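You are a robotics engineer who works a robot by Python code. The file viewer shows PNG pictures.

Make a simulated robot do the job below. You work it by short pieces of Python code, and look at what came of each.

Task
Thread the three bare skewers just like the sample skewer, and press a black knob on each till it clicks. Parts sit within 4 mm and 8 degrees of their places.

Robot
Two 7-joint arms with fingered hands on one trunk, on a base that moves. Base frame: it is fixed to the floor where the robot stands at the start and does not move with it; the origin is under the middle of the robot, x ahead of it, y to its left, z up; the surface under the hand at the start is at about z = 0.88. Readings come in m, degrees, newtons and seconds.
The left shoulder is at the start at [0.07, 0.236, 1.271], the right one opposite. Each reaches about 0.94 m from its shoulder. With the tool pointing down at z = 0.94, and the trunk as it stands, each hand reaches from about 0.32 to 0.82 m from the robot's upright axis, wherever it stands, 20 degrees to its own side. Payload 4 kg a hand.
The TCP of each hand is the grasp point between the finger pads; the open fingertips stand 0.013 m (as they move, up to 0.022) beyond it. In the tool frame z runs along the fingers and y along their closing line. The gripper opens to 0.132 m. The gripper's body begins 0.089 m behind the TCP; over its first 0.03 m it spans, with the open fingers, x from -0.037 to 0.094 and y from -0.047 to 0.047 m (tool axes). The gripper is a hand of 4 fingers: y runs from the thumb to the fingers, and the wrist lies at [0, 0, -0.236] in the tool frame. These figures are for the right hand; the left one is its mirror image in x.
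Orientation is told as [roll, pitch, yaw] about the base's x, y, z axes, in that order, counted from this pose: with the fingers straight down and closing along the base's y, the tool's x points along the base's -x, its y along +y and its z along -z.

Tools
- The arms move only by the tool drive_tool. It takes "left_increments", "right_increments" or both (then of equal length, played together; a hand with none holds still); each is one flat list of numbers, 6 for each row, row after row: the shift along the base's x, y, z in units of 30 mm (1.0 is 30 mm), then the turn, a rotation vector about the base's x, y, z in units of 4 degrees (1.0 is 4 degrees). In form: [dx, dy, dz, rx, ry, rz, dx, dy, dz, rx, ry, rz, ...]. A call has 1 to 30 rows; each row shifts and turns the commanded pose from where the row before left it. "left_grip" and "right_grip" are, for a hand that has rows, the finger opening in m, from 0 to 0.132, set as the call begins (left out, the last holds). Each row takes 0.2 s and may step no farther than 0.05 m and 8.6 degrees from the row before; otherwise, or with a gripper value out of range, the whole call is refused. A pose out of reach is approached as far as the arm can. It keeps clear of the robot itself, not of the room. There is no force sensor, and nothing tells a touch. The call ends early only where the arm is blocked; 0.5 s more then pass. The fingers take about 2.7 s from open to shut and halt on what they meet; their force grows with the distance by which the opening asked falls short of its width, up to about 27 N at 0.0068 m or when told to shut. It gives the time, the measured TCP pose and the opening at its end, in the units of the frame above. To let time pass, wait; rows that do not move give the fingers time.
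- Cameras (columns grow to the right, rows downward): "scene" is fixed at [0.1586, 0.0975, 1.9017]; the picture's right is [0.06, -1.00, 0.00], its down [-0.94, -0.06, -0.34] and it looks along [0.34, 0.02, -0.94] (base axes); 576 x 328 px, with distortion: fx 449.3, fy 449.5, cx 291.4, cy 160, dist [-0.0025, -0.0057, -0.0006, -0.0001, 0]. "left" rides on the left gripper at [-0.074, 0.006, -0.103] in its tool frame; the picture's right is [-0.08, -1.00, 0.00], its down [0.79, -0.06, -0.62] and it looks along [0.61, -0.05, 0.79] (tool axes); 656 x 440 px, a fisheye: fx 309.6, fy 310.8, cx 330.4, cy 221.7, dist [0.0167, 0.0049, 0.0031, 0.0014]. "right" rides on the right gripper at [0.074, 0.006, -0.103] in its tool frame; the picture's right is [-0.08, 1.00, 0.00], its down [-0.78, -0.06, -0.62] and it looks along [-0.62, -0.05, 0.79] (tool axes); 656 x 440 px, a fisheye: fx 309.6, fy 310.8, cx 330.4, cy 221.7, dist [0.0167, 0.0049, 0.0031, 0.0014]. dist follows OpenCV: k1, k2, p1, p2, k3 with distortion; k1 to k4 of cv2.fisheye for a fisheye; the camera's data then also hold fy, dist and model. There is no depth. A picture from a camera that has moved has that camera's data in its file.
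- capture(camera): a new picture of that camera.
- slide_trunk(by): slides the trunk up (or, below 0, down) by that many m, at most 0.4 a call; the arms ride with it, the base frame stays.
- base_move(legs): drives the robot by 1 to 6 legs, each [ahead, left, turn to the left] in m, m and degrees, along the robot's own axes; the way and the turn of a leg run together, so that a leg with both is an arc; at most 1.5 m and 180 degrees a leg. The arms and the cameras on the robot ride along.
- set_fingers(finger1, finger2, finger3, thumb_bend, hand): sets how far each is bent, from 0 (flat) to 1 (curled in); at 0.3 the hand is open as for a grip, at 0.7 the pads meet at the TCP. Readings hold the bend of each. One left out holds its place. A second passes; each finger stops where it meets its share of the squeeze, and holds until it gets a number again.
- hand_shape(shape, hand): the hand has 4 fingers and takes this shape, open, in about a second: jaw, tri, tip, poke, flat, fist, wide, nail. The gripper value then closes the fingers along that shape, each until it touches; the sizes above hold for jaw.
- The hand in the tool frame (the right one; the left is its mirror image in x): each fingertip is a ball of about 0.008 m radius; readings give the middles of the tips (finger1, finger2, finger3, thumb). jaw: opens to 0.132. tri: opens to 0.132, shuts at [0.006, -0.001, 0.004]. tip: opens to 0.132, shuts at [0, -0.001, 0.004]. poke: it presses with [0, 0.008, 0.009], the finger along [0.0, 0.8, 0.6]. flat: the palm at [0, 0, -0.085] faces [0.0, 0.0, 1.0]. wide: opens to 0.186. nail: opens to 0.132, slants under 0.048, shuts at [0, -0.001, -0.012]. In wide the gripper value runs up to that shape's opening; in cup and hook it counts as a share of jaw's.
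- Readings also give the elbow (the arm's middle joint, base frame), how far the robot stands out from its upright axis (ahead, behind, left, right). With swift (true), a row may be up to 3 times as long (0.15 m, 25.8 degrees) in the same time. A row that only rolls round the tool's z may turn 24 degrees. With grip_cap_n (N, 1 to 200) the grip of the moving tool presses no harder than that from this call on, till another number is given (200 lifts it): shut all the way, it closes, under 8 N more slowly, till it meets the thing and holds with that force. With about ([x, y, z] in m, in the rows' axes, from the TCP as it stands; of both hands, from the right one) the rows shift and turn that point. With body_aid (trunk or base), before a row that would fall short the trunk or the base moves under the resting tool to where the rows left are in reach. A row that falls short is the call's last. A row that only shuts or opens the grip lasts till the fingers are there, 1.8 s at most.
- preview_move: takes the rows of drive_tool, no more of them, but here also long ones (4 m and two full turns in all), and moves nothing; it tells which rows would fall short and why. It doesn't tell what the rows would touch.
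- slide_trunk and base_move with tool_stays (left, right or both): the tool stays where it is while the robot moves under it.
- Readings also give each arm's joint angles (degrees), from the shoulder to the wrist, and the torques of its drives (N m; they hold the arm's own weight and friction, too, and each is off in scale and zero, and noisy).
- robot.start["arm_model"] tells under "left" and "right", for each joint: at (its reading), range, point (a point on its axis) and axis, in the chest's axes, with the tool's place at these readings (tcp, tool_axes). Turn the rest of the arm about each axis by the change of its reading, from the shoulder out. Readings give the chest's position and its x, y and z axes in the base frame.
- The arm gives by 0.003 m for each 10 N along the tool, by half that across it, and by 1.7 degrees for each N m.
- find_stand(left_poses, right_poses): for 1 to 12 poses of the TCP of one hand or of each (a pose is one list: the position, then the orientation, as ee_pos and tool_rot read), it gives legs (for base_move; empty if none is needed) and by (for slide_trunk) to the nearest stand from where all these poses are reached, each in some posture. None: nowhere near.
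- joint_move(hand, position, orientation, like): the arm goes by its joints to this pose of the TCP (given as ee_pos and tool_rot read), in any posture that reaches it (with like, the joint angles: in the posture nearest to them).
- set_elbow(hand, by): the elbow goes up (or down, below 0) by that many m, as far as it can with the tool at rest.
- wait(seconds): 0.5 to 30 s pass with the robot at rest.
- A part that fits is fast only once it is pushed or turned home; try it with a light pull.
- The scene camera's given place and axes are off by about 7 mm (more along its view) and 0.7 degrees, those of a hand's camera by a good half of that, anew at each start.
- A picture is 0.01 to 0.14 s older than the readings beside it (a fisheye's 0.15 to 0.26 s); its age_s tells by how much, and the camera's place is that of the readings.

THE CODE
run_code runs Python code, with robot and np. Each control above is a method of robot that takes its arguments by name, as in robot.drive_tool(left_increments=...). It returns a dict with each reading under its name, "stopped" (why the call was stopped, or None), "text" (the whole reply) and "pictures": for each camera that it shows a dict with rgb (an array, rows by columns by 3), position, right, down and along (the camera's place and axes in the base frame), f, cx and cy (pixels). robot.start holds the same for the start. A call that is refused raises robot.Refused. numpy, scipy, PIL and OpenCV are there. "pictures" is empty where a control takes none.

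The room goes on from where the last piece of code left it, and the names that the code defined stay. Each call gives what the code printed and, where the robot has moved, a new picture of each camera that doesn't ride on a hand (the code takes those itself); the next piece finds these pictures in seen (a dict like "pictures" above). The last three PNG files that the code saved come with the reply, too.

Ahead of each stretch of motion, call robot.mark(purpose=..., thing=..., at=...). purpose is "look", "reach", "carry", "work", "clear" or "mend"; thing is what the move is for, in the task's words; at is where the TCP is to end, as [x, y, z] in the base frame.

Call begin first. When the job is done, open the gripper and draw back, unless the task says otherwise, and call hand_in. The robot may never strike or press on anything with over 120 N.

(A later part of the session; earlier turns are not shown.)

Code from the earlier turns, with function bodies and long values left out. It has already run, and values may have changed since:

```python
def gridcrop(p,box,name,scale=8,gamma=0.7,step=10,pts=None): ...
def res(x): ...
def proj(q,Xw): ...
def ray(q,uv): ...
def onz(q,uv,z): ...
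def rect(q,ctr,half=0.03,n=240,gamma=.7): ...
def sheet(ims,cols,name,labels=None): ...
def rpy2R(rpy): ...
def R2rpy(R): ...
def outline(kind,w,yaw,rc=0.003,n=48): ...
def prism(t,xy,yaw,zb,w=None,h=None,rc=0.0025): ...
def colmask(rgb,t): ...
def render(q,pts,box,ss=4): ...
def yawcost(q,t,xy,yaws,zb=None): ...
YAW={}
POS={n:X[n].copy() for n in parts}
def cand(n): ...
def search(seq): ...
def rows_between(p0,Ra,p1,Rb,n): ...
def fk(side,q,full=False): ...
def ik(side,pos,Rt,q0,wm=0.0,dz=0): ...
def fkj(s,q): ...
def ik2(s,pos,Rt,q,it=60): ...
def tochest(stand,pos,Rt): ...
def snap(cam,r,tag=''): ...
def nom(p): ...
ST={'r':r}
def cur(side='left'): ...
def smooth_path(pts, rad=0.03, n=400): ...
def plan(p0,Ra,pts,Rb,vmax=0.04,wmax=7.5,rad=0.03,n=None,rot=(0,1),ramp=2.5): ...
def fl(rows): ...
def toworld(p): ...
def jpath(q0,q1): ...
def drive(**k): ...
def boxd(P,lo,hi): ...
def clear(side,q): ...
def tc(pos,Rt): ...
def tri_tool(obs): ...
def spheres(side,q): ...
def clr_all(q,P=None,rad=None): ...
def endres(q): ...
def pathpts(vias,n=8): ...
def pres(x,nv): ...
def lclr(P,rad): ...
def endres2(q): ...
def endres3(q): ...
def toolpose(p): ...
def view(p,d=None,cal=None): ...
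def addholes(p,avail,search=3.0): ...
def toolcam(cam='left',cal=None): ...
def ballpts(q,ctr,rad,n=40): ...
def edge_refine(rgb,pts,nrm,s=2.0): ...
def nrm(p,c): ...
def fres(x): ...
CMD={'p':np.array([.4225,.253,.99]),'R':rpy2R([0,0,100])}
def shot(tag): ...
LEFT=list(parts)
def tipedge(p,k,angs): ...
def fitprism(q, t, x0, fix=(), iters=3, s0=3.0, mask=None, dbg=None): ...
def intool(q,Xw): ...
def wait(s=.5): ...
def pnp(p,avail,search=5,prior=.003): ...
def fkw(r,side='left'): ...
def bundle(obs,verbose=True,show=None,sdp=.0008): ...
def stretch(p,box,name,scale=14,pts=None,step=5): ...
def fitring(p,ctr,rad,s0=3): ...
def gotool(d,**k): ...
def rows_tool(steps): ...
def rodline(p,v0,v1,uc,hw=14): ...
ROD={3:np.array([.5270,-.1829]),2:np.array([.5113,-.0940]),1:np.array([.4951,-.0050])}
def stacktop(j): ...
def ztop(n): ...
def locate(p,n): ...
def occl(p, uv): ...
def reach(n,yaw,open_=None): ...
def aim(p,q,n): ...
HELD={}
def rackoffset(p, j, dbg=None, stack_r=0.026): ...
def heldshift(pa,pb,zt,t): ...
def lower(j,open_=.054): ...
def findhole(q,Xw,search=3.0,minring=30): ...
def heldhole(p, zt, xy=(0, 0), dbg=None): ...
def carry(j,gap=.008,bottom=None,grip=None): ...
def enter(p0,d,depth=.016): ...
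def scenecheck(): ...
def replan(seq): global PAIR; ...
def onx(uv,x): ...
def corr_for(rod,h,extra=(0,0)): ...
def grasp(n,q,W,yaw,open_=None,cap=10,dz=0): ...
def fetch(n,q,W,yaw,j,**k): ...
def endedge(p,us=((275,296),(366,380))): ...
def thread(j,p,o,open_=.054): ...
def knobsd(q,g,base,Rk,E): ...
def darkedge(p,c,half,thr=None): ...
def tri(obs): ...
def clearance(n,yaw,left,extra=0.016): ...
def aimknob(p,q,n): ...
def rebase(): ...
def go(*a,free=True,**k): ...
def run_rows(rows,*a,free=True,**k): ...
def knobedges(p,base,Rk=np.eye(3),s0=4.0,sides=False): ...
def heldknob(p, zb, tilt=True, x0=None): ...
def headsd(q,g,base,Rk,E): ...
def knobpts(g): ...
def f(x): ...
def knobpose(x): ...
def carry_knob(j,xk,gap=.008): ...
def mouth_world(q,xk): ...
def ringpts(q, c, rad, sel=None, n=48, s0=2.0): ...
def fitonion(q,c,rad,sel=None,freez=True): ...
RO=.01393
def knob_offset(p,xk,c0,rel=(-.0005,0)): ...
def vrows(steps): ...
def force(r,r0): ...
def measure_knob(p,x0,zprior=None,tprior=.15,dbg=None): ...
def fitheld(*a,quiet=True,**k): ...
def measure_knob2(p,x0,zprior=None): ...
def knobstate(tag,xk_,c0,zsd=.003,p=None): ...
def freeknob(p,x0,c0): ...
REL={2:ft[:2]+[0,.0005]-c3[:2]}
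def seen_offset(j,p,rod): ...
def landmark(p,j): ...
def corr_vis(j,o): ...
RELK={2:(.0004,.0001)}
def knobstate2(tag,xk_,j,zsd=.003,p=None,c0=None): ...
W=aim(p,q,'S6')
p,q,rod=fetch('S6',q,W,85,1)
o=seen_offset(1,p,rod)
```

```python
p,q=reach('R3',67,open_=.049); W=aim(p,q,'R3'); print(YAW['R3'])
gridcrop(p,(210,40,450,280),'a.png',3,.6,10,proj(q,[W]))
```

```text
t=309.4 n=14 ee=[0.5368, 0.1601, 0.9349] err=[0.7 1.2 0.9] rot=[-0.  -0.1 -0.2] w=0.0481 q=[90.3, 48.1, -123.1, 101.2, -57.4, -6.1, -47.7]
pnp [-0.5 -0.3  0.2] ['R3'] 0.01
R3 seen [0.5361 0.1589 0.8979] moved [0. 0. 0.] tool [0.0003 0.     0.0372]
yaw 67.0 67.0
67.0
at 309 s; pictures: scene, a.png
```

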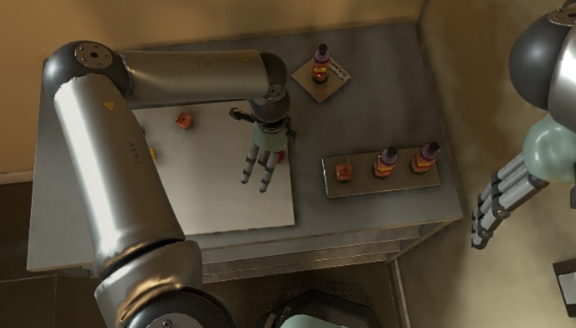

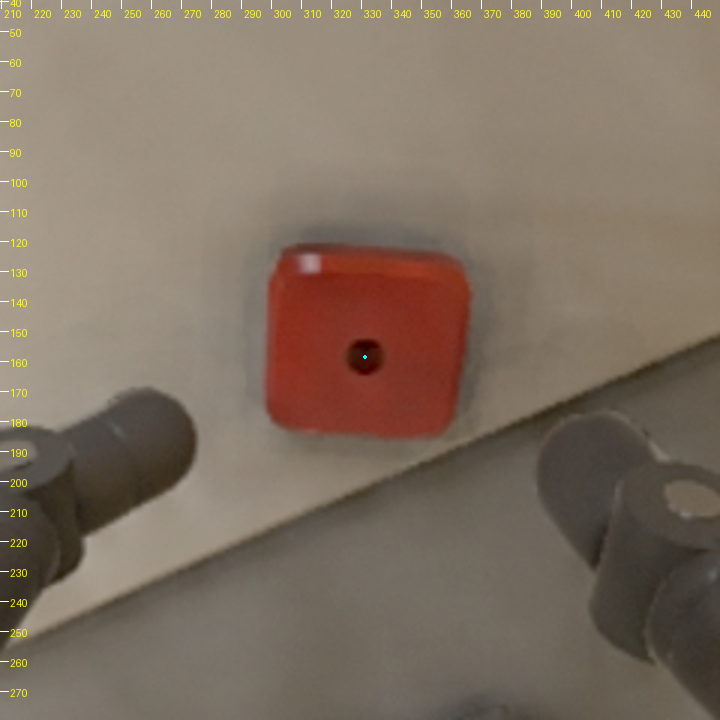

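```python
p,q,rod=fetch('R3',q,W,67,1); print(HELD['h'],HELD['h2']); o=seen_offset(1,p,rod)
```

```text
t=310.5 n=5 ee=[0.536, 0.1593, 0.9028] err=[0.3 0.1 1.9] rot=[ 0.   0.  -0.2] w=0.0482 q=[86.1, 46.2, -123.5, 97.4, -54.1, -7.3, -49.3]
t=312.2 n=1 ee=[0.5366, 0.1578, 0.9024] err=[ 0.8 -1.4  0.7] rot=[-0.1 -0.2 -0.2] w=0.032 tq=[16.28, 1.16, 8.71, 1.83, 0.13, -0.09, 0.02]
wait t=312.7 ee=[0.5366, 0.1578, 0.9024] err=[ 0.8 -1.4  0.7] rot=[-0.1 -0.2 -0.2] w=0.032 q=[86.0, 46.2, -123.5, 97.4, -53.9, -7.4, -49.3]
pnp [0.  0.  0.6] [] 0 miss [ 0.4 -1.6  1.6]
hole in tool [-1.3  0.9  4.6]
t=315.7 n=14 ee=[0.4956, -0.005, 1.0379] err=[-0.7  0.9 -0.7] rot=[-0.2 -0.2  0.2] w=0.0321 q=[98.0, 28.7, -113.2, 107.8, -69.4, 0.6, 12.1]
rod by readings [-1.5  0.9 22.2] rack edges [(0.25, 57), None, (0.87, 33)] bend [0.26, 0.61, 0.26, 0.61]
hole [-0.9  0.9  4.6] was [-1.3  0.9  4.6] offset [-0.6 -0.3]
[-0.0013  0.0009  0.0046] [-0.0009  0.0009  0.0046]
landmark [ 0.5109 -0.0939  0.9925] 0.69 32 rod by landmark [-1.   0.9 22.2] by rack/readings [-1.5  0.6 22.2] offset [-0.3 -0.1]
at 316 s; pictures: scene, a.png
```

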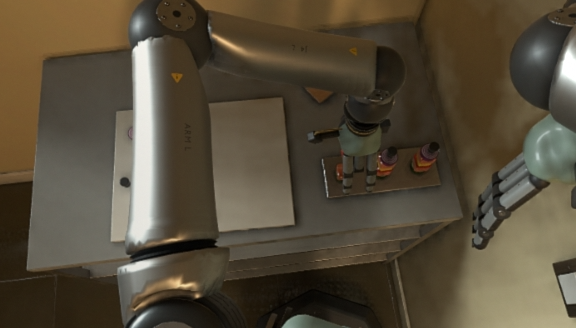

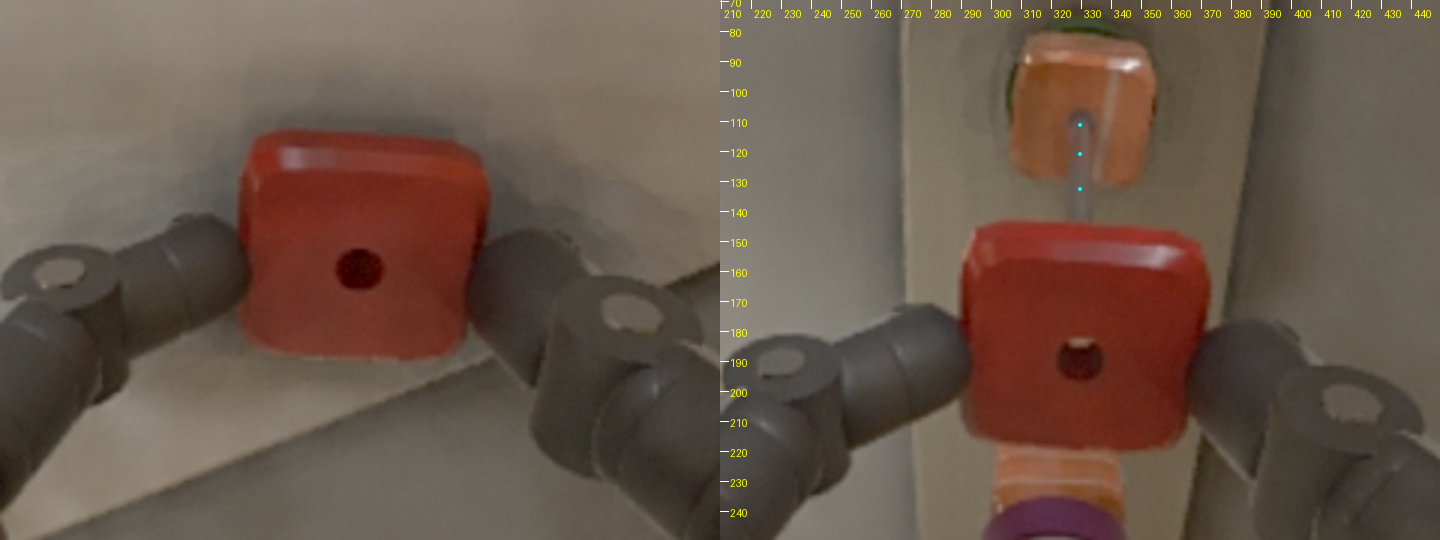

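```python
HELD['h2']=HELD['h']+[.0002,0,0]; o=seen_offset(1,p,rod); p2=thread(1,p,o,open_=.049)
```

```text
landmark [ 0.5109 -0.0939  0.9925] 0.69 32 rod by landmark [-1.   0.9 22.2] by rack/readings [-1.5  0.6 22.2] offset [-0.1 -0.2]
seen [-0.1 -0.2] by command [ 0.2 -0.2] correction [-0.  -0.2]
t=317.0 n=6 ee=[0.4963, -0.0081, 1.0221] err=[ 0.1 -2.7 -0.2] rot=[-0.1 -0.2  0.2] w=0.0321 tq=[19.27, -1.7, 10.85, 1.1, 0.38, -0.01, -0.02]
shift in hand px [0 0] 0.94
t=318.8 n=7 ee=[0.497, -0.0066, 0.946] err=[ 0.7 -0.9  0.9] rot=[-0.1 -0.2  0.2] w=0.0321 q=[88.4, 25.6, -118.1, 99.5, -61.6, -6.3, 7.0]
t=320.5 n=1 ee=[0.497, -0.0068, 0.9462] err=[ 0.4 -0.8  0.7] rot=[-0.1 -0.2  0.2] w=0.0497 tq=[19.38, -0.86, 10.24, 1.95, 0.16, 0.14, 0.0]
at 320 s; pictures: scene, a.png
```

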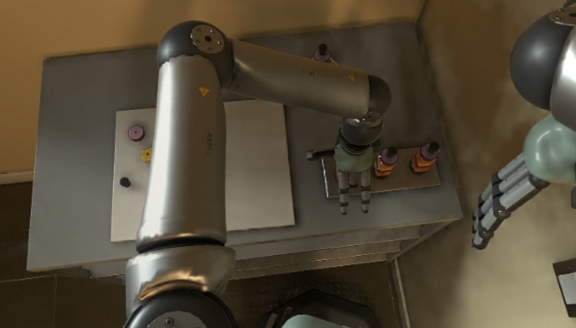

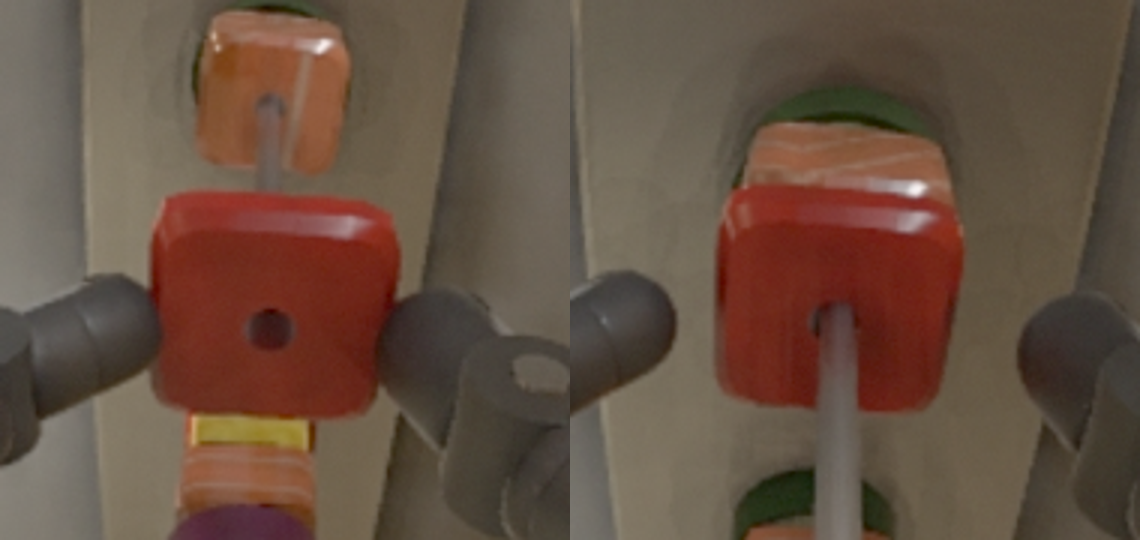

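```python
p,q=reach('Y2',106,open_=.048); W=aim(p,q,'Y2'); print(YAW['Y2'])
gridcrop(p,(210,40,450,280),'a.png',3,.6,10,proj(q,[W]))
```

```text
t=324.6 n=20 ee=[0.5139, 0.4609, 0.9349] err=[-1.6  0.2  0.9] rot=[-0.   0.1  0.1] w=0.0497 q=[92.6, 81.6, -126.1, 88.4, -56.5, 1.3, -52.7]
pnp [ 0.1 -1.3 -0.4] ['O1', 'S1', 'Y2'] 0.16
Y2 seen [0.5154 0.4606 0.9058] moved [-0.  -0.1  0. ] tool [-0.0008 -0.001   0.0282]
yaw 17.0 16.0
17.0
at 325 s; pictures: scene, a.png
```

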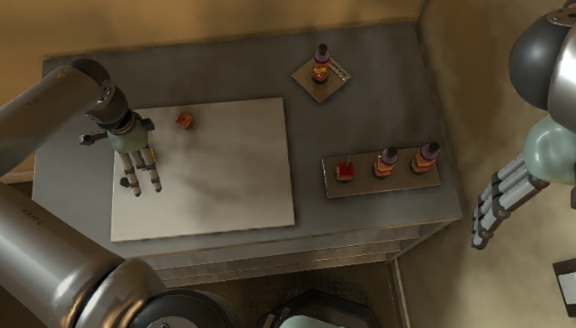

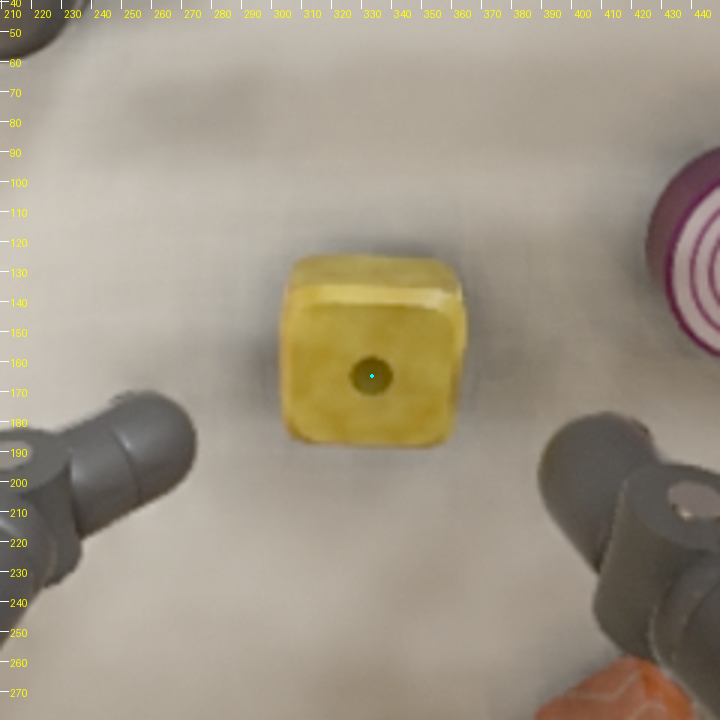

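```python
p,q,rod=fetch('Y2',q,W,107,1); o=seen_offset(1,p,rod)
```

```text
t=326.1 n=5 ee=[0.5159, 0.4601, 0.9029] err=[ 0.9 -0.7 -0.6] rot=[0. 0. 0.] w=0.0497 q=[82.8, 78.8, -121.2, 84.8, -51.6, 1.8, -51.9]
t=328.0 n=1 ee=[0.5159, 0.4603, 0.9029] err=[ 0.6 -0.2 -0.4] rot=[0. 0. 0.] w=0.0279 tq=[10.18, 2.28, 9.25, 0.75, 0.05, 0.04, -0.01]
wait t=328.5 ee=[0.5159, 0.4602, 0.9029] err=[ 0.6 -0.3 -0.4] rot=[0. 0. 0.] w=0.0278 q=[82.8, 78.8, -121.2, 84.8, -51.6, 1.8, -51.9]
pnp [0.  0.  0.6] ['O1'] 0.01 miss [ 0.8 -0.2 -0.5]
hole in tool [-0.7 -0.5 -3.2]
t=332.8 n=21 ee=[0.4945, -0.0052, 1.0391] err=[-0.3  0.3  0.3] rot=[0.2 0.1 0.2] w=0.0278 q=[99.2, 28.2, -114.8, 108.0, -68.2, 1.5, 12.6]
rod by readings [-0.5 -0.6 22.4] rack edges [(0.29, 55), None, (0.75, 33)] bend [0.26, 0.63, 0.26, 0.62]
hole [-0.5 -0.5 -3.2] was [-0.7 -0.5 -3.2] offset [-0.  -0.3]
landmark [ 0.5108 -0.0934  0.9932] 0.72 32 rod by landmark [-0.5 -0.5 22.4] by rack/readings [-0.5 -0.8 22.4] offset [ 0.  -0.1]
at 333 s; pictures: scene, a.png
```

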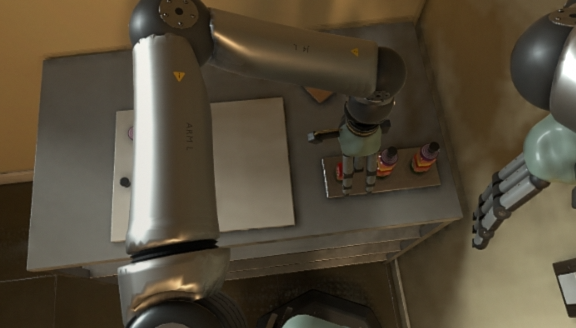

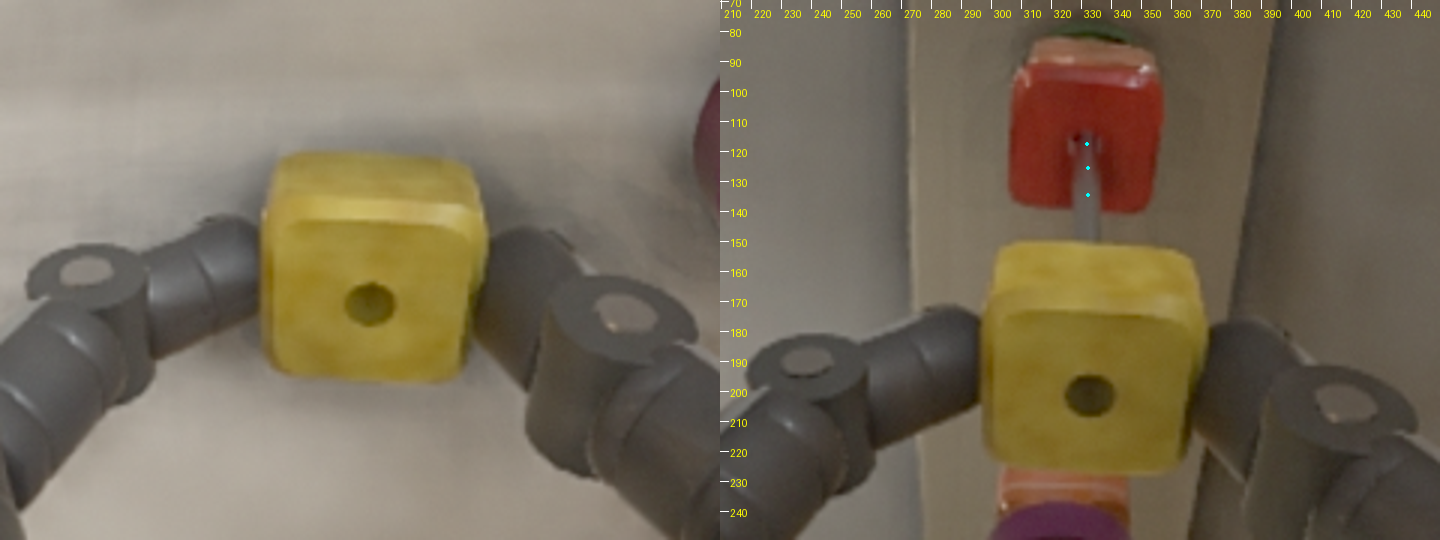

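```python
p2=thread(1,p,o,open_=.049)
```

```text
seen [ 0.  -0.1] by command [ 0.  -0.1] correction [ 0.  -0.1]
t=334.1 n=6 ee=[0.494, -0.0043, 1.0227] err=[-0.8  1.1 -0.2] rot=[0.2 0.1 0.2] w=0.0277 tq=[19.27, -1.3, 11.05, 1.23, 0.2, 0.08, 0.01]
shift in hand px [0 0] 0.91
t=336.0 n=7 ee=[0.4948, -0.0074, 0.955] err=[ 0.  -2.  -0.3] rot=[0.2 0.1 0.2] w=0.0277 q=[90.6, 25.2, -119.5, 100.7, -61.2, -4.7, 8.4]
t=337.7 n=1 ee=[0.4951, -0.0071, 0.955] err=[ 0.3 -0.9 -0.2] rot=[0.2 0.1 0.2] w=0.0497 tq=[19.23, -0.95, 10.18, 1.76, 0.11, 0.12, 0.09]
at 338 s; pictures: scene, a.png
```

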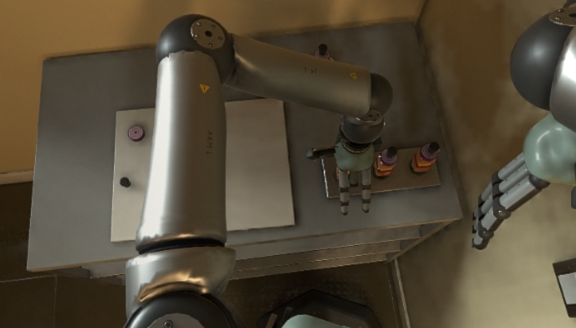

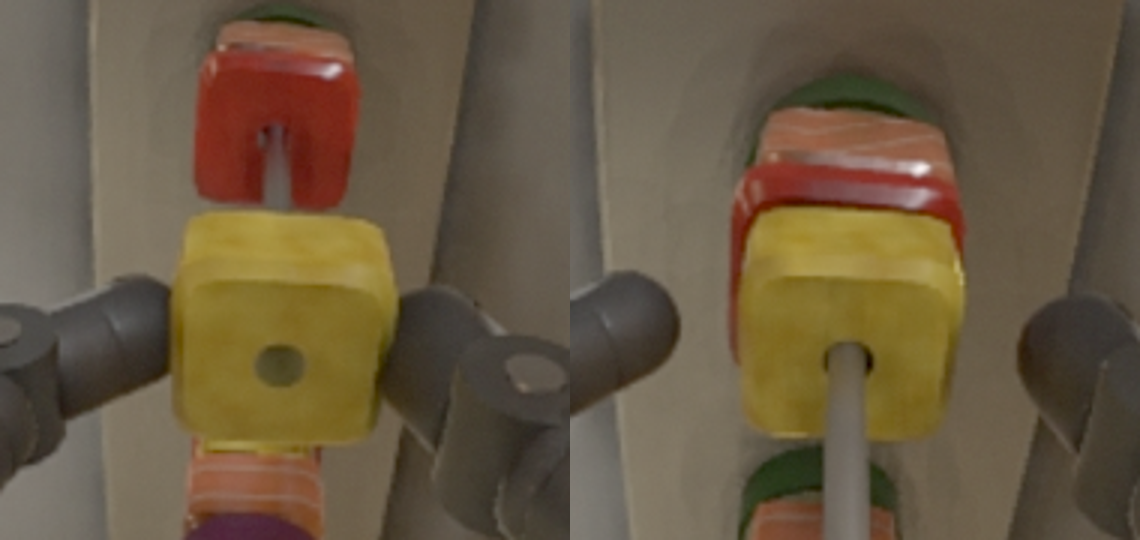

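```python
p,q=reach('S1',62,open_=.049); W=aim(p,q,'S1'); print(YAW['S1'])
gridcrop(p,(210,40,450,280),'a.png',3,.6,10,proj(q,[W]))
```

```text
t=341.8 n=19 ee=[0.6082, 0.3867, 0.9312] err=[ 0.3 -0.3 -2.8] rot=[-0.3  0.1 -0.1] w=0.05 q=[89.7, 63.0, -124.9, 75.5, -55.5, 8.3, -88.9]
pnp [-0.7  0.2  0. ] ['S1'] 0.01
S1 seen [0.6079 0.387  0.9119] moved [ 0. -0.  0.] tool [-0.0008 -0.001   0.0195]
yaw 62.0 62.0
62.0
at 342 s; pictures: scene, a.png
```

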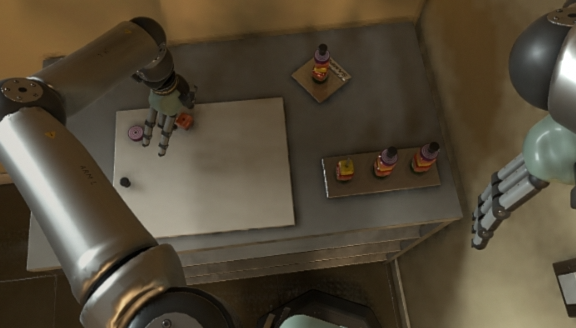

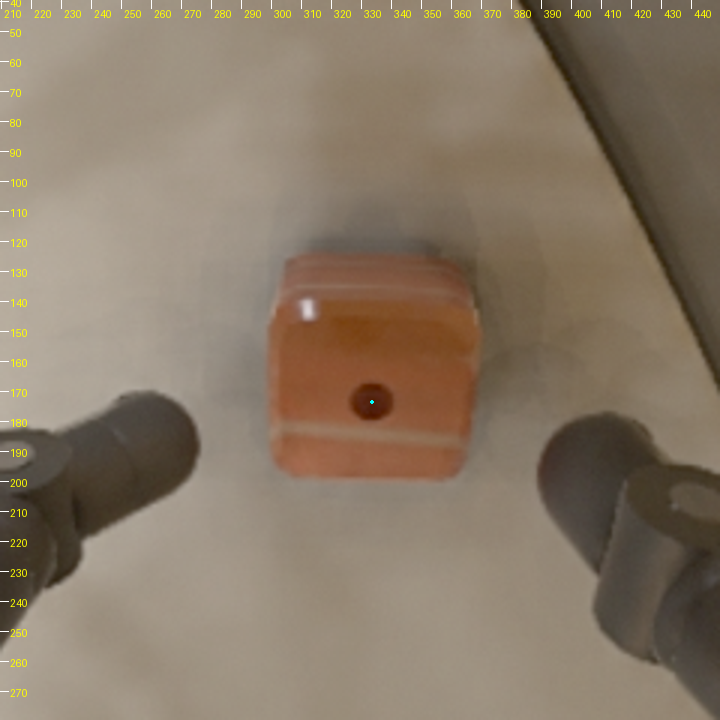

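```python
p,q,rod=fetch('S1',q,W,63,1); o=seen_offset(1,p,rod)
```

```text
t=343.0 n=4 ee=[0.607, 0.3872, 0.9056] err=[-0.8 -0.  -0.2] rot=[ 0.1 -0.2 -0.1] w=0.05 q=[85.5, 61.3, -124.7, 72.9, -51.9, 8.3, -87.8]
t=344.9 n=1 ee=[0.6071, 0.3871, 0.9055] err=[-0.4 -0.1 -0.2] rot=[ 0.1 -0.2 -0.1] w=0.0309 tq=[15.58, 1.2, 8.52, -0.43, 0.02, -0.01, -0.01]
wait t=345.4 ee=[0.6071, 0.3871, 0.9055] err=[-0.4 -0.1 -0.2] rot=[ 0.1 -0.2 -0.1] w=0.0309 q=[85.6, 61.3, -124.7, 72.9, -51.9, 8.3, -87.8]
pnp [0.  0.  0.6] [] 0 miss [0.4 0.4 1.1]
hole in tool [ 1.2 -1.3 -5.6]
t=349.3 n=19 ee=[0.4929, -0.004, 1.0434] err=[-0.8 -0.1  1. ] rot=[-0.3 -0.1  0. ] w=0.0306 q=[98.6, 29.5, -112.8, 109.0, -69.9, 0.9, 12.3]
rod by readings [ 1.2 -1.3 27.5] rack edges [(0.18, 50), (0.89, 2), (0.89, 31)] bend [0.25, 0.62, 0.25, 0.61]
hole [ 1.3 -1.3 -5.6] was [ 1.2 -1.3 -5.6] offset [-0.  -0.4]
landmark [ 0.5113 -0.0954  0.9928] 0.78 31 rod by landmark [ 3.3 -1.4 27.5] by rack/readings [ 1.2 -1.6 27.5] offset [ 1.2 -0.2]
at 349 s; pictures: scene, a.png
```

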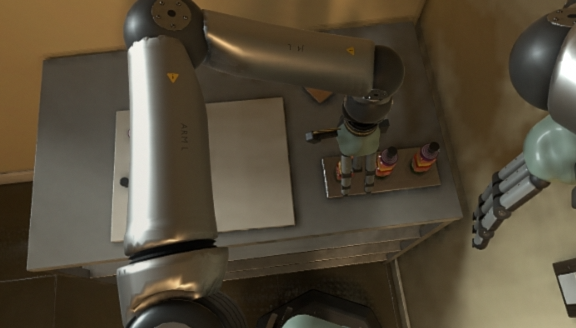

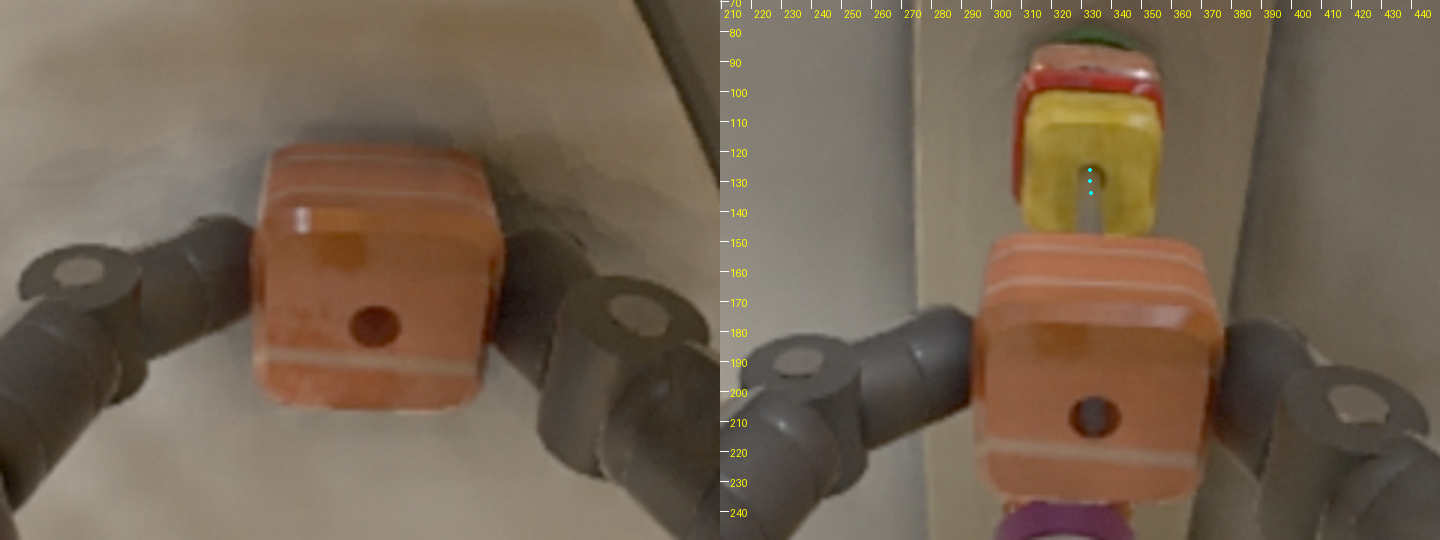

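```python
p2=thread(1,p,np.array([.0021,-.0002]),open_=.05)
```

```text
seen [ 2.1 -0.2] by command [-0.1 -0.3] correction [ 1.5 -0.2]
t=350.7 n=6 ee=[0.4944, -0.0051, 1.0265] err=[ 0.5  0.3 -0.3] rot=[-0.3 -0.1  0. ] w=0.0305 tq=[18.49, -0.87, 10.76, 1.38, 0.14, -0.19, 0.07]
shift in hand px [0 0] 0.9
t=352.3 n=6 ee=[0.4942, -0.0038, 0.9778] err=[ 0.5 -0.1  0.9] rot=[-0.3 -0.1  0. ] w=0.0305 q=[91.2, 27.5, -115.8, 103.3, -65.0, -4.8, 8.6]
t=353.9 n=1 ee=[0.4943, -0.0038, 0.9781] err=[ 0.4 -0.   0.9] rot=[-0.3 -0.1  0. ] w=0.0496 tq=[19.2, -1.07, 10.32, 1.97, 0.09, 0.13, -0.02]
at 354 s; pictures: scene, a.png
```

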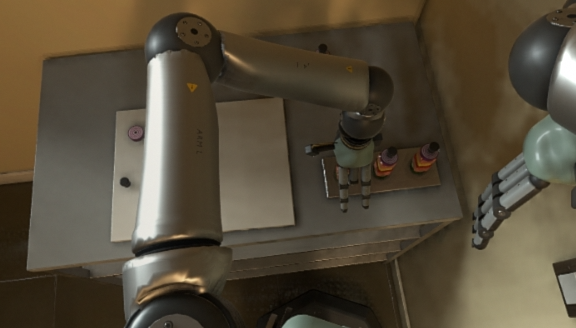

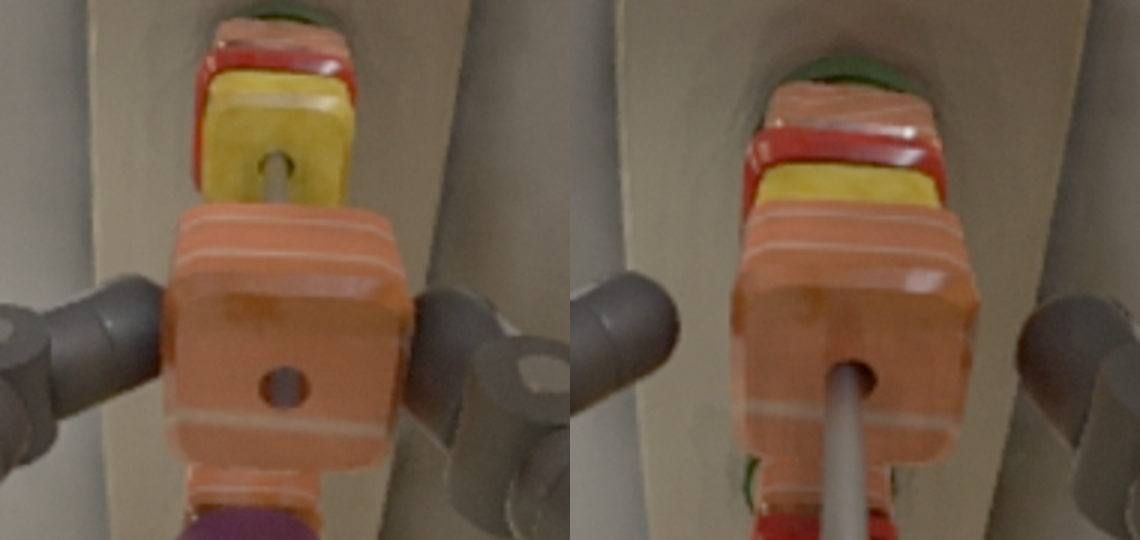

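```python
p,q=reach('O1',115,open_=.05); W=aim(p,q,'O1')
gridcrop(p,(210,40,450,280),'a.png',3,.6,10,proj(q,[W]))
```

```text
t=358.7 n=20 ee=[0.5702, 0.5032, 0.9331] err=[-1.2  1.1 -0.9] rot=[ 0.3 -0.1 -0.1] w=0.0496 q=[87.5, 73.3, -123.2, 69.5, -55.7, 10.7, -51.1]
pnp [-0.6 -1.2  0.3] ['O1'] 0.01
O1 seen [0.5714 0.5021 0.8998] moved [0. 0. 0.] tool [ 0.0011 -0.0006  0.0339]
at 359 s; pictures: scene, a.png
```

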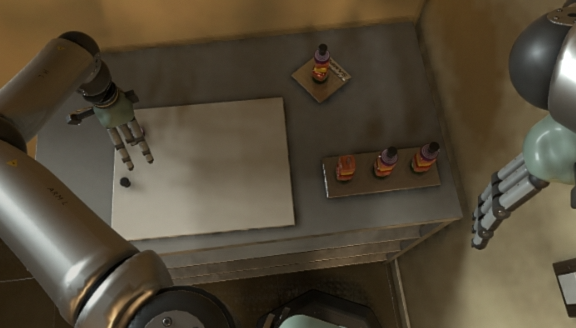

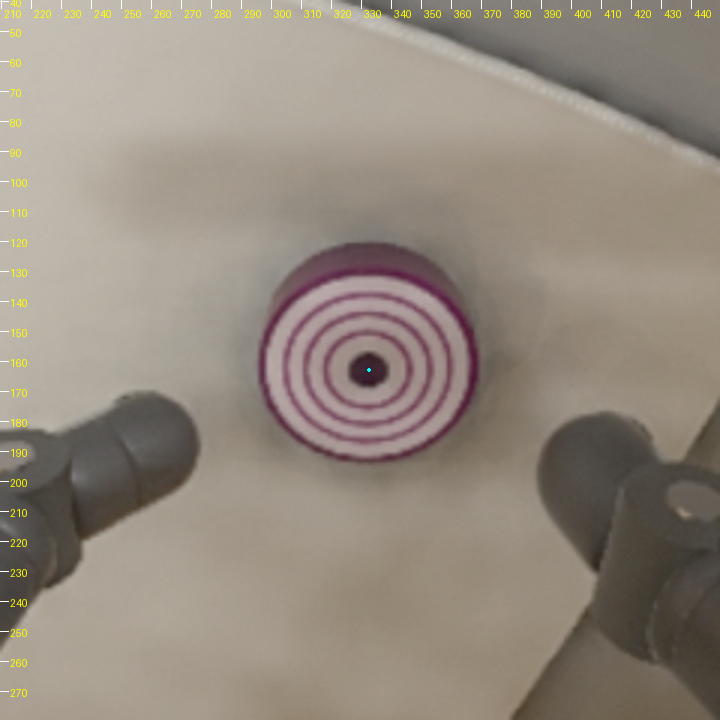

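```python
p,q,rod=fetch('O1',q,W,115,1); o=seen_offset(1,p,rod)
```

```text
t=360.1 n=5 ee=[0.5718, 0.5019, 0.9021] err=[0.7 0.  0.7] rot=[0.  0.1 0. ] w=0.0498 q=[81.8, 70.1, -123.2, 66.0, -50.6, 12.6, -49.6]
t=360.8 n=1 ee=[0.5719, 0.502, 0.9023] err=[0.5 0.1 0.6] rot=[0.1 0.  0. ] w=0.0391 tq=[12.41, 3.88, 7.39, -0.38, 0.05, 0.09, 0.07]
wait t=361.3 ee=[0.5716, 0.5019, 0.9026] err=[0.2 0.  0.9] rot=[0.  0.1 0. ] w=0.0334 q=[81.9, 70.1, -123.2, 65.8, -50.8, 12.8, -49.7]
pnp [0.  0.  0.6] [] 0 miss [ 0.6 -0.3  1.8]
hole in tool [-1.3  0.2  3.1]
t=366.7 n=22 ee=[0.4976, -0.0063, 1.0379] err=[ 2.  -0.2 -1.2] rot=[-0.3 -0.1  0. ] w=0.0322 q=[98.8, 28.5, -114.2, 107.6, -68.4, 1.4, 11.8]
rod by readings [-2.1  2.  22.6] rack edges [(-0.62, 57), None, (1.1, 35)] bend [0.26, 0.61, 0.26, 0.6]
hole [-0.6 -0.6  3.1] was [-1.3  0.2  3.1] offset [-1.5  1.7]
landmark [ 0.5114 -0.0931  0.9917] 0.6 32 rod by landmark [-2.3  1.4 22.6] by rack/readings [-2.1  1.1 22.6] offset [-1.6  1.9]
at 367 s; pictures: scene, a.png
```

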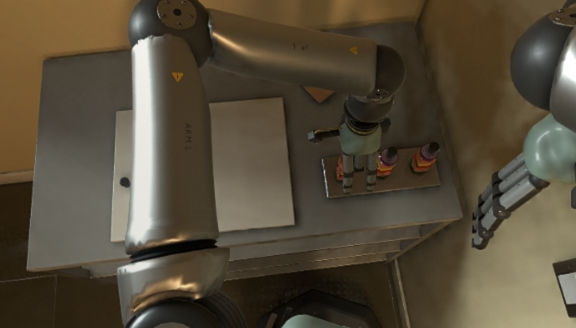

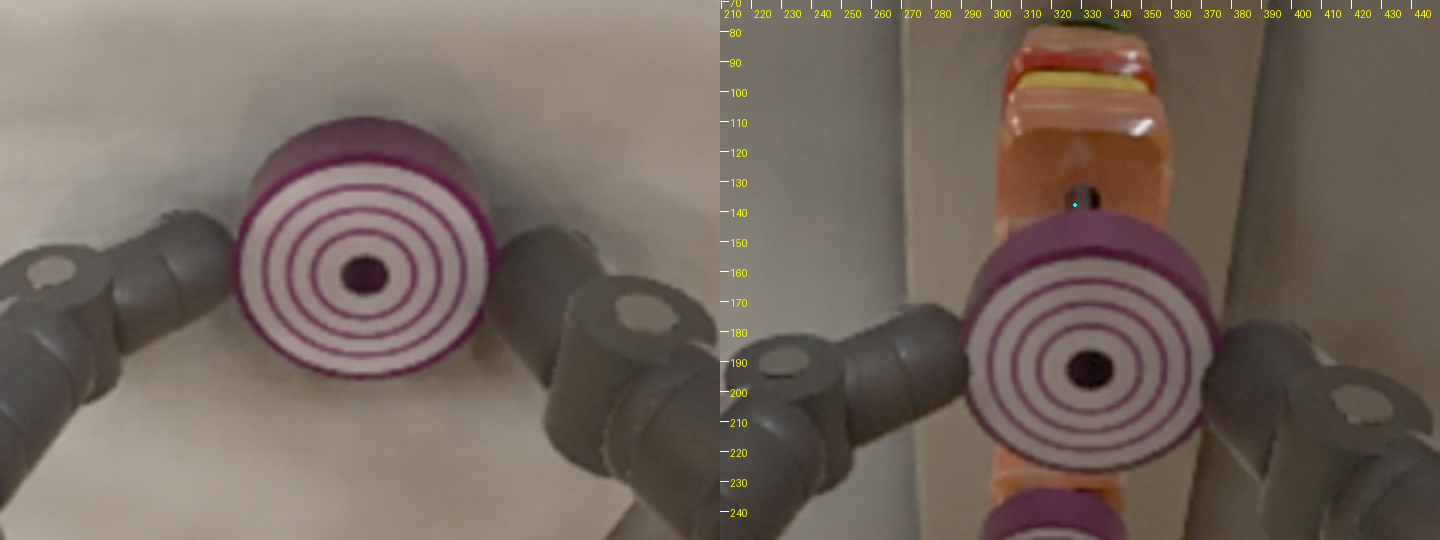

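```python
p2=thread(1,p,o,open_=.05)
q2=view(p2); best=[]
for dx in (-.002,0,.002):
    for dy in (-.002,0,.002):
        try:
            cc,_,e,k=fitonion(q2,np.r_[ROD[1],.9932]+[dx,dy,0],RO,sel=lambda a: not(abs(a[0]-333)<11 and a[1]>182)); best.append((e-.02*k,cc,e,k))
        except Exception: pass
_,c,e,k=min(best,key=lambda a:a[0]); print(c,e,k)
cl,e,k=landmark(p2,1); print('landmark',cl,e,k,'rod by REL minus onion',(cl[:2]+REL[1]-c[:2])*1000)
pts=proj(q2,[c+[0,0,z] for z in (0,.020,.022,.024)]); print(pts.round(1)); u=pts[0].astype(int)
stretch(p2,(u[0]-22,u[1]-14,u[0]+22,u[1]+46),'b.png',14,pts)
```

```text
seen [-1.6  1.9] by command [-1.   1.6] correction [-1.5  1.8]
t=368.1 n=6 ee=[0.4945, -0.0037, 1.0215] err=[ 0.1  1.3 -1.1] rot=[-0.   0.1  0. ] w=0.0322 tq=[18.93, -1.4, 10.59, 1.2, 0.08, 0.03, 0.01]
shift in hand px [0 0] 0.95
t=368.9 n=2 ee=[0.4946, -0.0049, 0.9968] err=[-0.1  0.6 -0.8] rot=[0.1 0.2 0. ] w=0.0321 q=[94.1, 27.3, -116.2, 104.6, -65.7, -2.4, 10.1]
t=370.5 n=1 ee=[0.4945, -0.0046, 0.9971] err=[-0.2  0.7 -0.2] rot=[-0.   0.1  0. ] w=0.0491 tq=[19.66, -0.79, 10.99, 1.47, 0.2, 0.05, 0.0]
[ 0.4949 -0.0039  0.9945] 0.06 42
landmark [ 0.5107 -0.0935  0.9947] 0.33 34 rod by REL minus onion [ 0.2013 -0.9899]
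[[331.5 193. ]
 [331.6 222.5]
 [331.6 226. ]
 [331.6 229.5]]
at 371 s; pictures: scene, a.png, b.png
```

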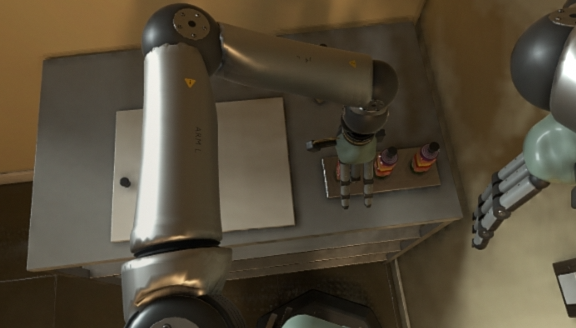

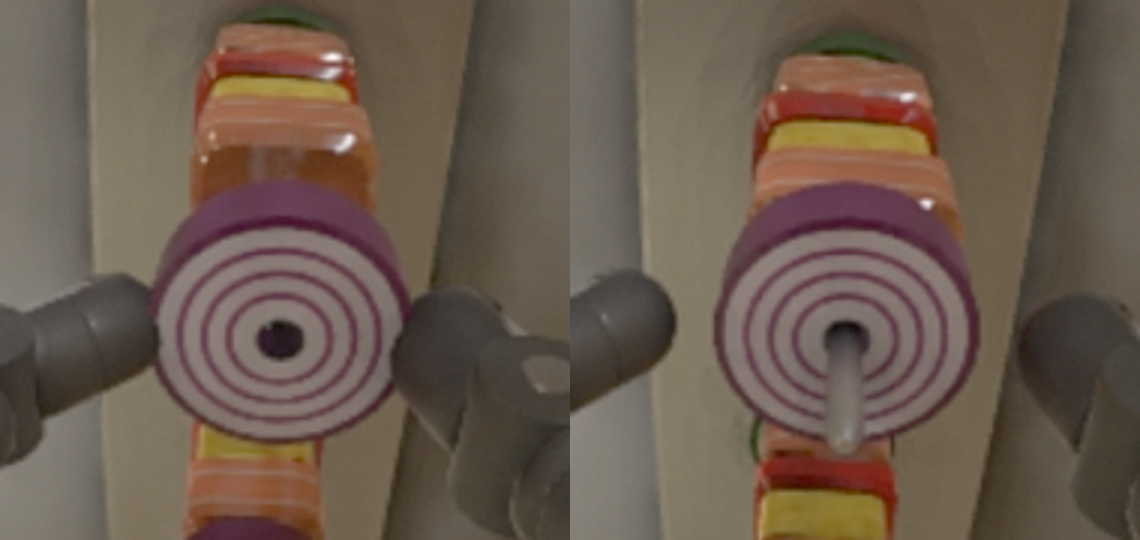

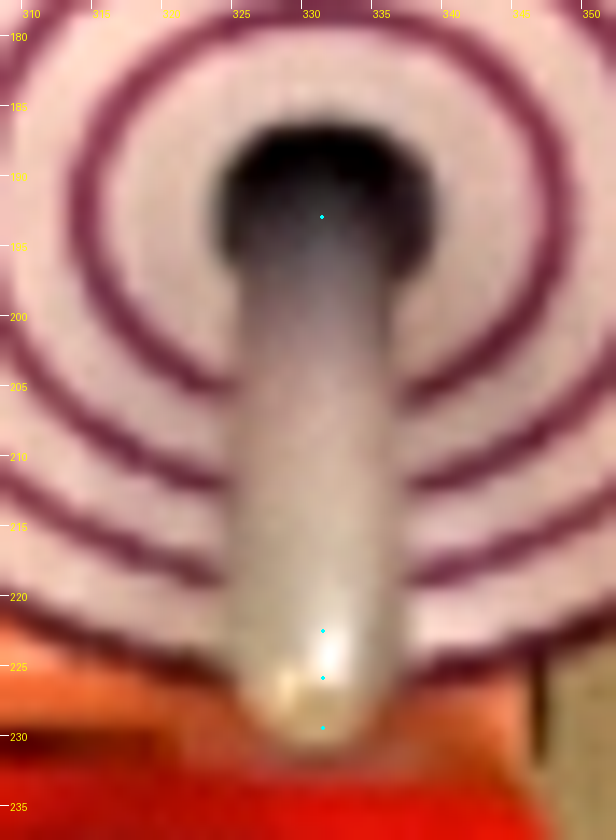

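```python
RELK[1]=(0.0,-.001)
p,q=reach('K3',100,open_=.038); W=aimknob(p,q,'K3')
gridcrop(p,(210,40,450,280),'a.png',3,.6,10,proj(q,[W]))
```

```text
t=374.8 n=20 ee=[0.4444, 0.5047, 0.9347] err=[-0.2  1.3  0.7] rot=[-0.   0.1  0. ] w=0.0383 q=[95.6, 94.8, -127.6, 94.6, -58.1, -3.1, -66.8]
pnp [0. 0. 0.] [] 0
K3 seen [0.4443 0.5047 0.9097] moved [-0.3  1.4] fit 0.11 tool [-0.0004 -0.0005  0.0241]
at 375 s; pictures: scene, a.png
```

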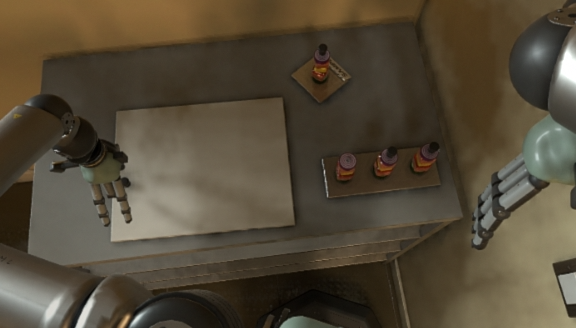

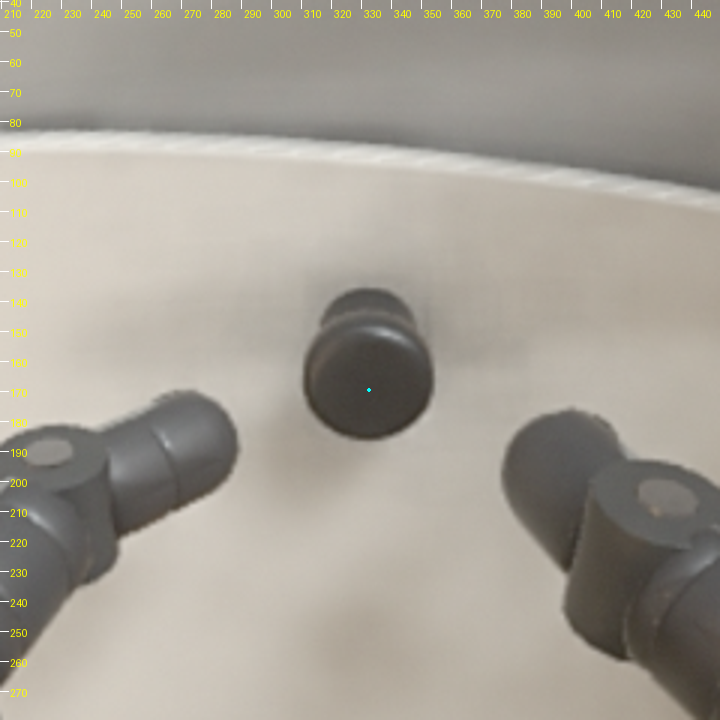

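```python
W[:2]=.55*W[:2]+.45*POS['K3'][:2]
p=grasp('K3',q,W,100,open_=.038,cap=14)
xk,E=measure_knob2(p,[-.0005,-.001,.014,.07,0],(.0138,.002)); print(xk)
gridcrop(p,(270,130,400,240),'a.png',7,.5,10,E)
```

```text
t=376.7 n=5 ee=[0.4442, 0.5035, 0.9036] err=[ 0.1 -0.5  0.6] rot=[-0.   0.1  0. ] w=0.0383 q=[91.5, 90.8, -131.1, 91.8, -50.5, -1.4, -65.3]
t=378.2 n=1 ee=[0.4442, 0.5034, 0.9036] err=[ 0.1 -0.4  0.4] rot=[-0.   0.1  0. ] w=0.0161 tq=[5.87, -1.79, 8.56, 0.99, 0.25, 0.11, 0.04]
wait t=378.7 ee=[0.4441, 0.5035, 0.9036] err=[-0.  -0.3  0.4] rot=[-0.   0.1  0. ] w=0.016 q=[91.5, 90.8, -131.1, 91.8, -50.5, -1.4, -65.3]
pnp [0.  0.  0.6] [] 0 miss [ 0.2 -0.8  1.3]
mouth [-1.6 -3.6 13.3] tilt [ 6.3 -2.2] sd [0.1 0.1 0.2] [0.3 0.4] cost 9.7
[-0.0016 -0.0036  0.0133  0.1107 -0.0379]
at 379 s; pictures: scene, a.png
```

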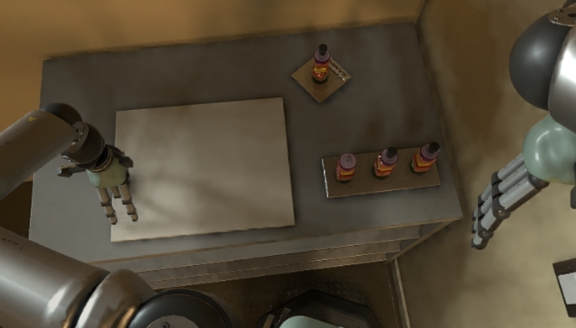

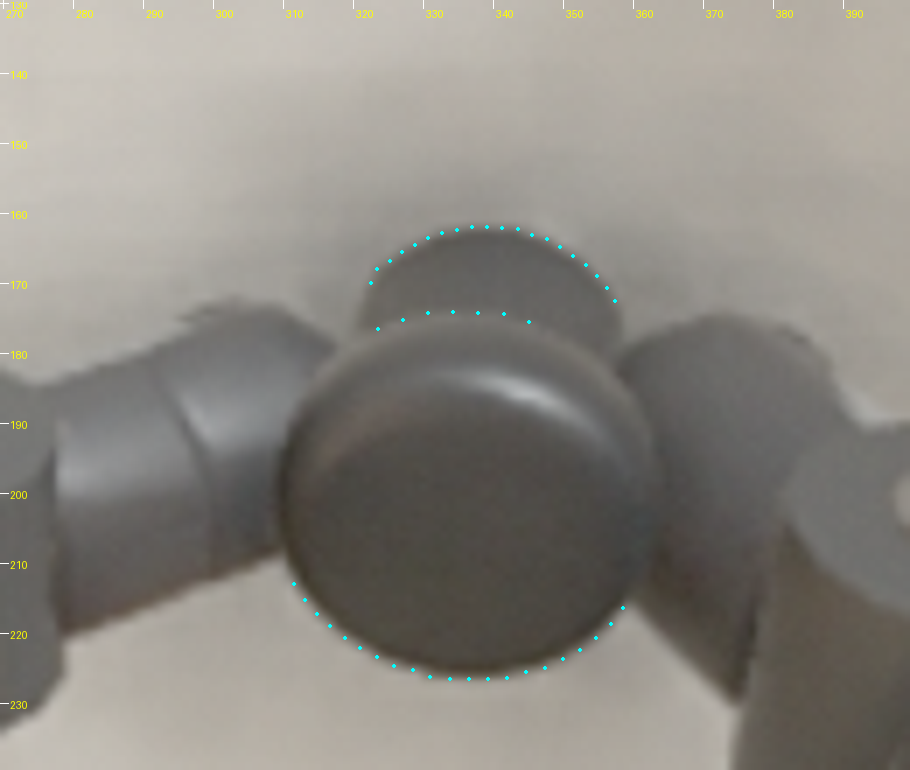

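```python
p,q=carry_knob(1,xk,gap=.007); rfree=ST['r']
p,xk,c,m,E,o=knobstate2('',xk,1,p=p)
cl,e,k=landmark(p,1); print('landmark',cl,e,k,'rod by REL - mouth',((cl[:2]+REL[1]-m[:2])*1000).round(1))
q=view(p); print('lean',np.degrees((q['Rt']@knobpose(xk)[1][:,2])[:2]).round(1), CMD['p'])
gridcrop(p,(270,90,400,240),'a.png',6,.6,10,np.r_[E,proj(q,[c,[*(c[:2]+RELK[1]),c[2]+.01],[*(c[:2]+RELK[1]),c[2]+.022]])])
```

```text
t=383.3 n=22 ee=[0.494, -0.0076, 1.0378] err=[ 0.6 -1.1  1.2] rot=[-0.1 -0.1 -0.3] w=0.0145 q=[96.8, 30.1, -112.1, 103.8, -68.6, 7.4, 6.9]
mouth [-1.  -3.9 14.6] tilt [ 7.3 -3.8] sd [0.1 0.1 0.3] [0.3 0.5] cost 24.3
onion [ 0.495  -0.0036  0.9933] 0.02 38 mouth [ 0.4963 -0.0062  1.0226] rod-mouth [-1.4  1.6] mouth above onion 29.3
landmark [ 0.5108 -0.094   0.9926] 0.57 31 rod by REL - mouth [-1.2  0.7]
lean [-0.6 -2.8] [ 0.4936 -0.007   1.0371]
at 383 s; pictures: scene, a.png
```

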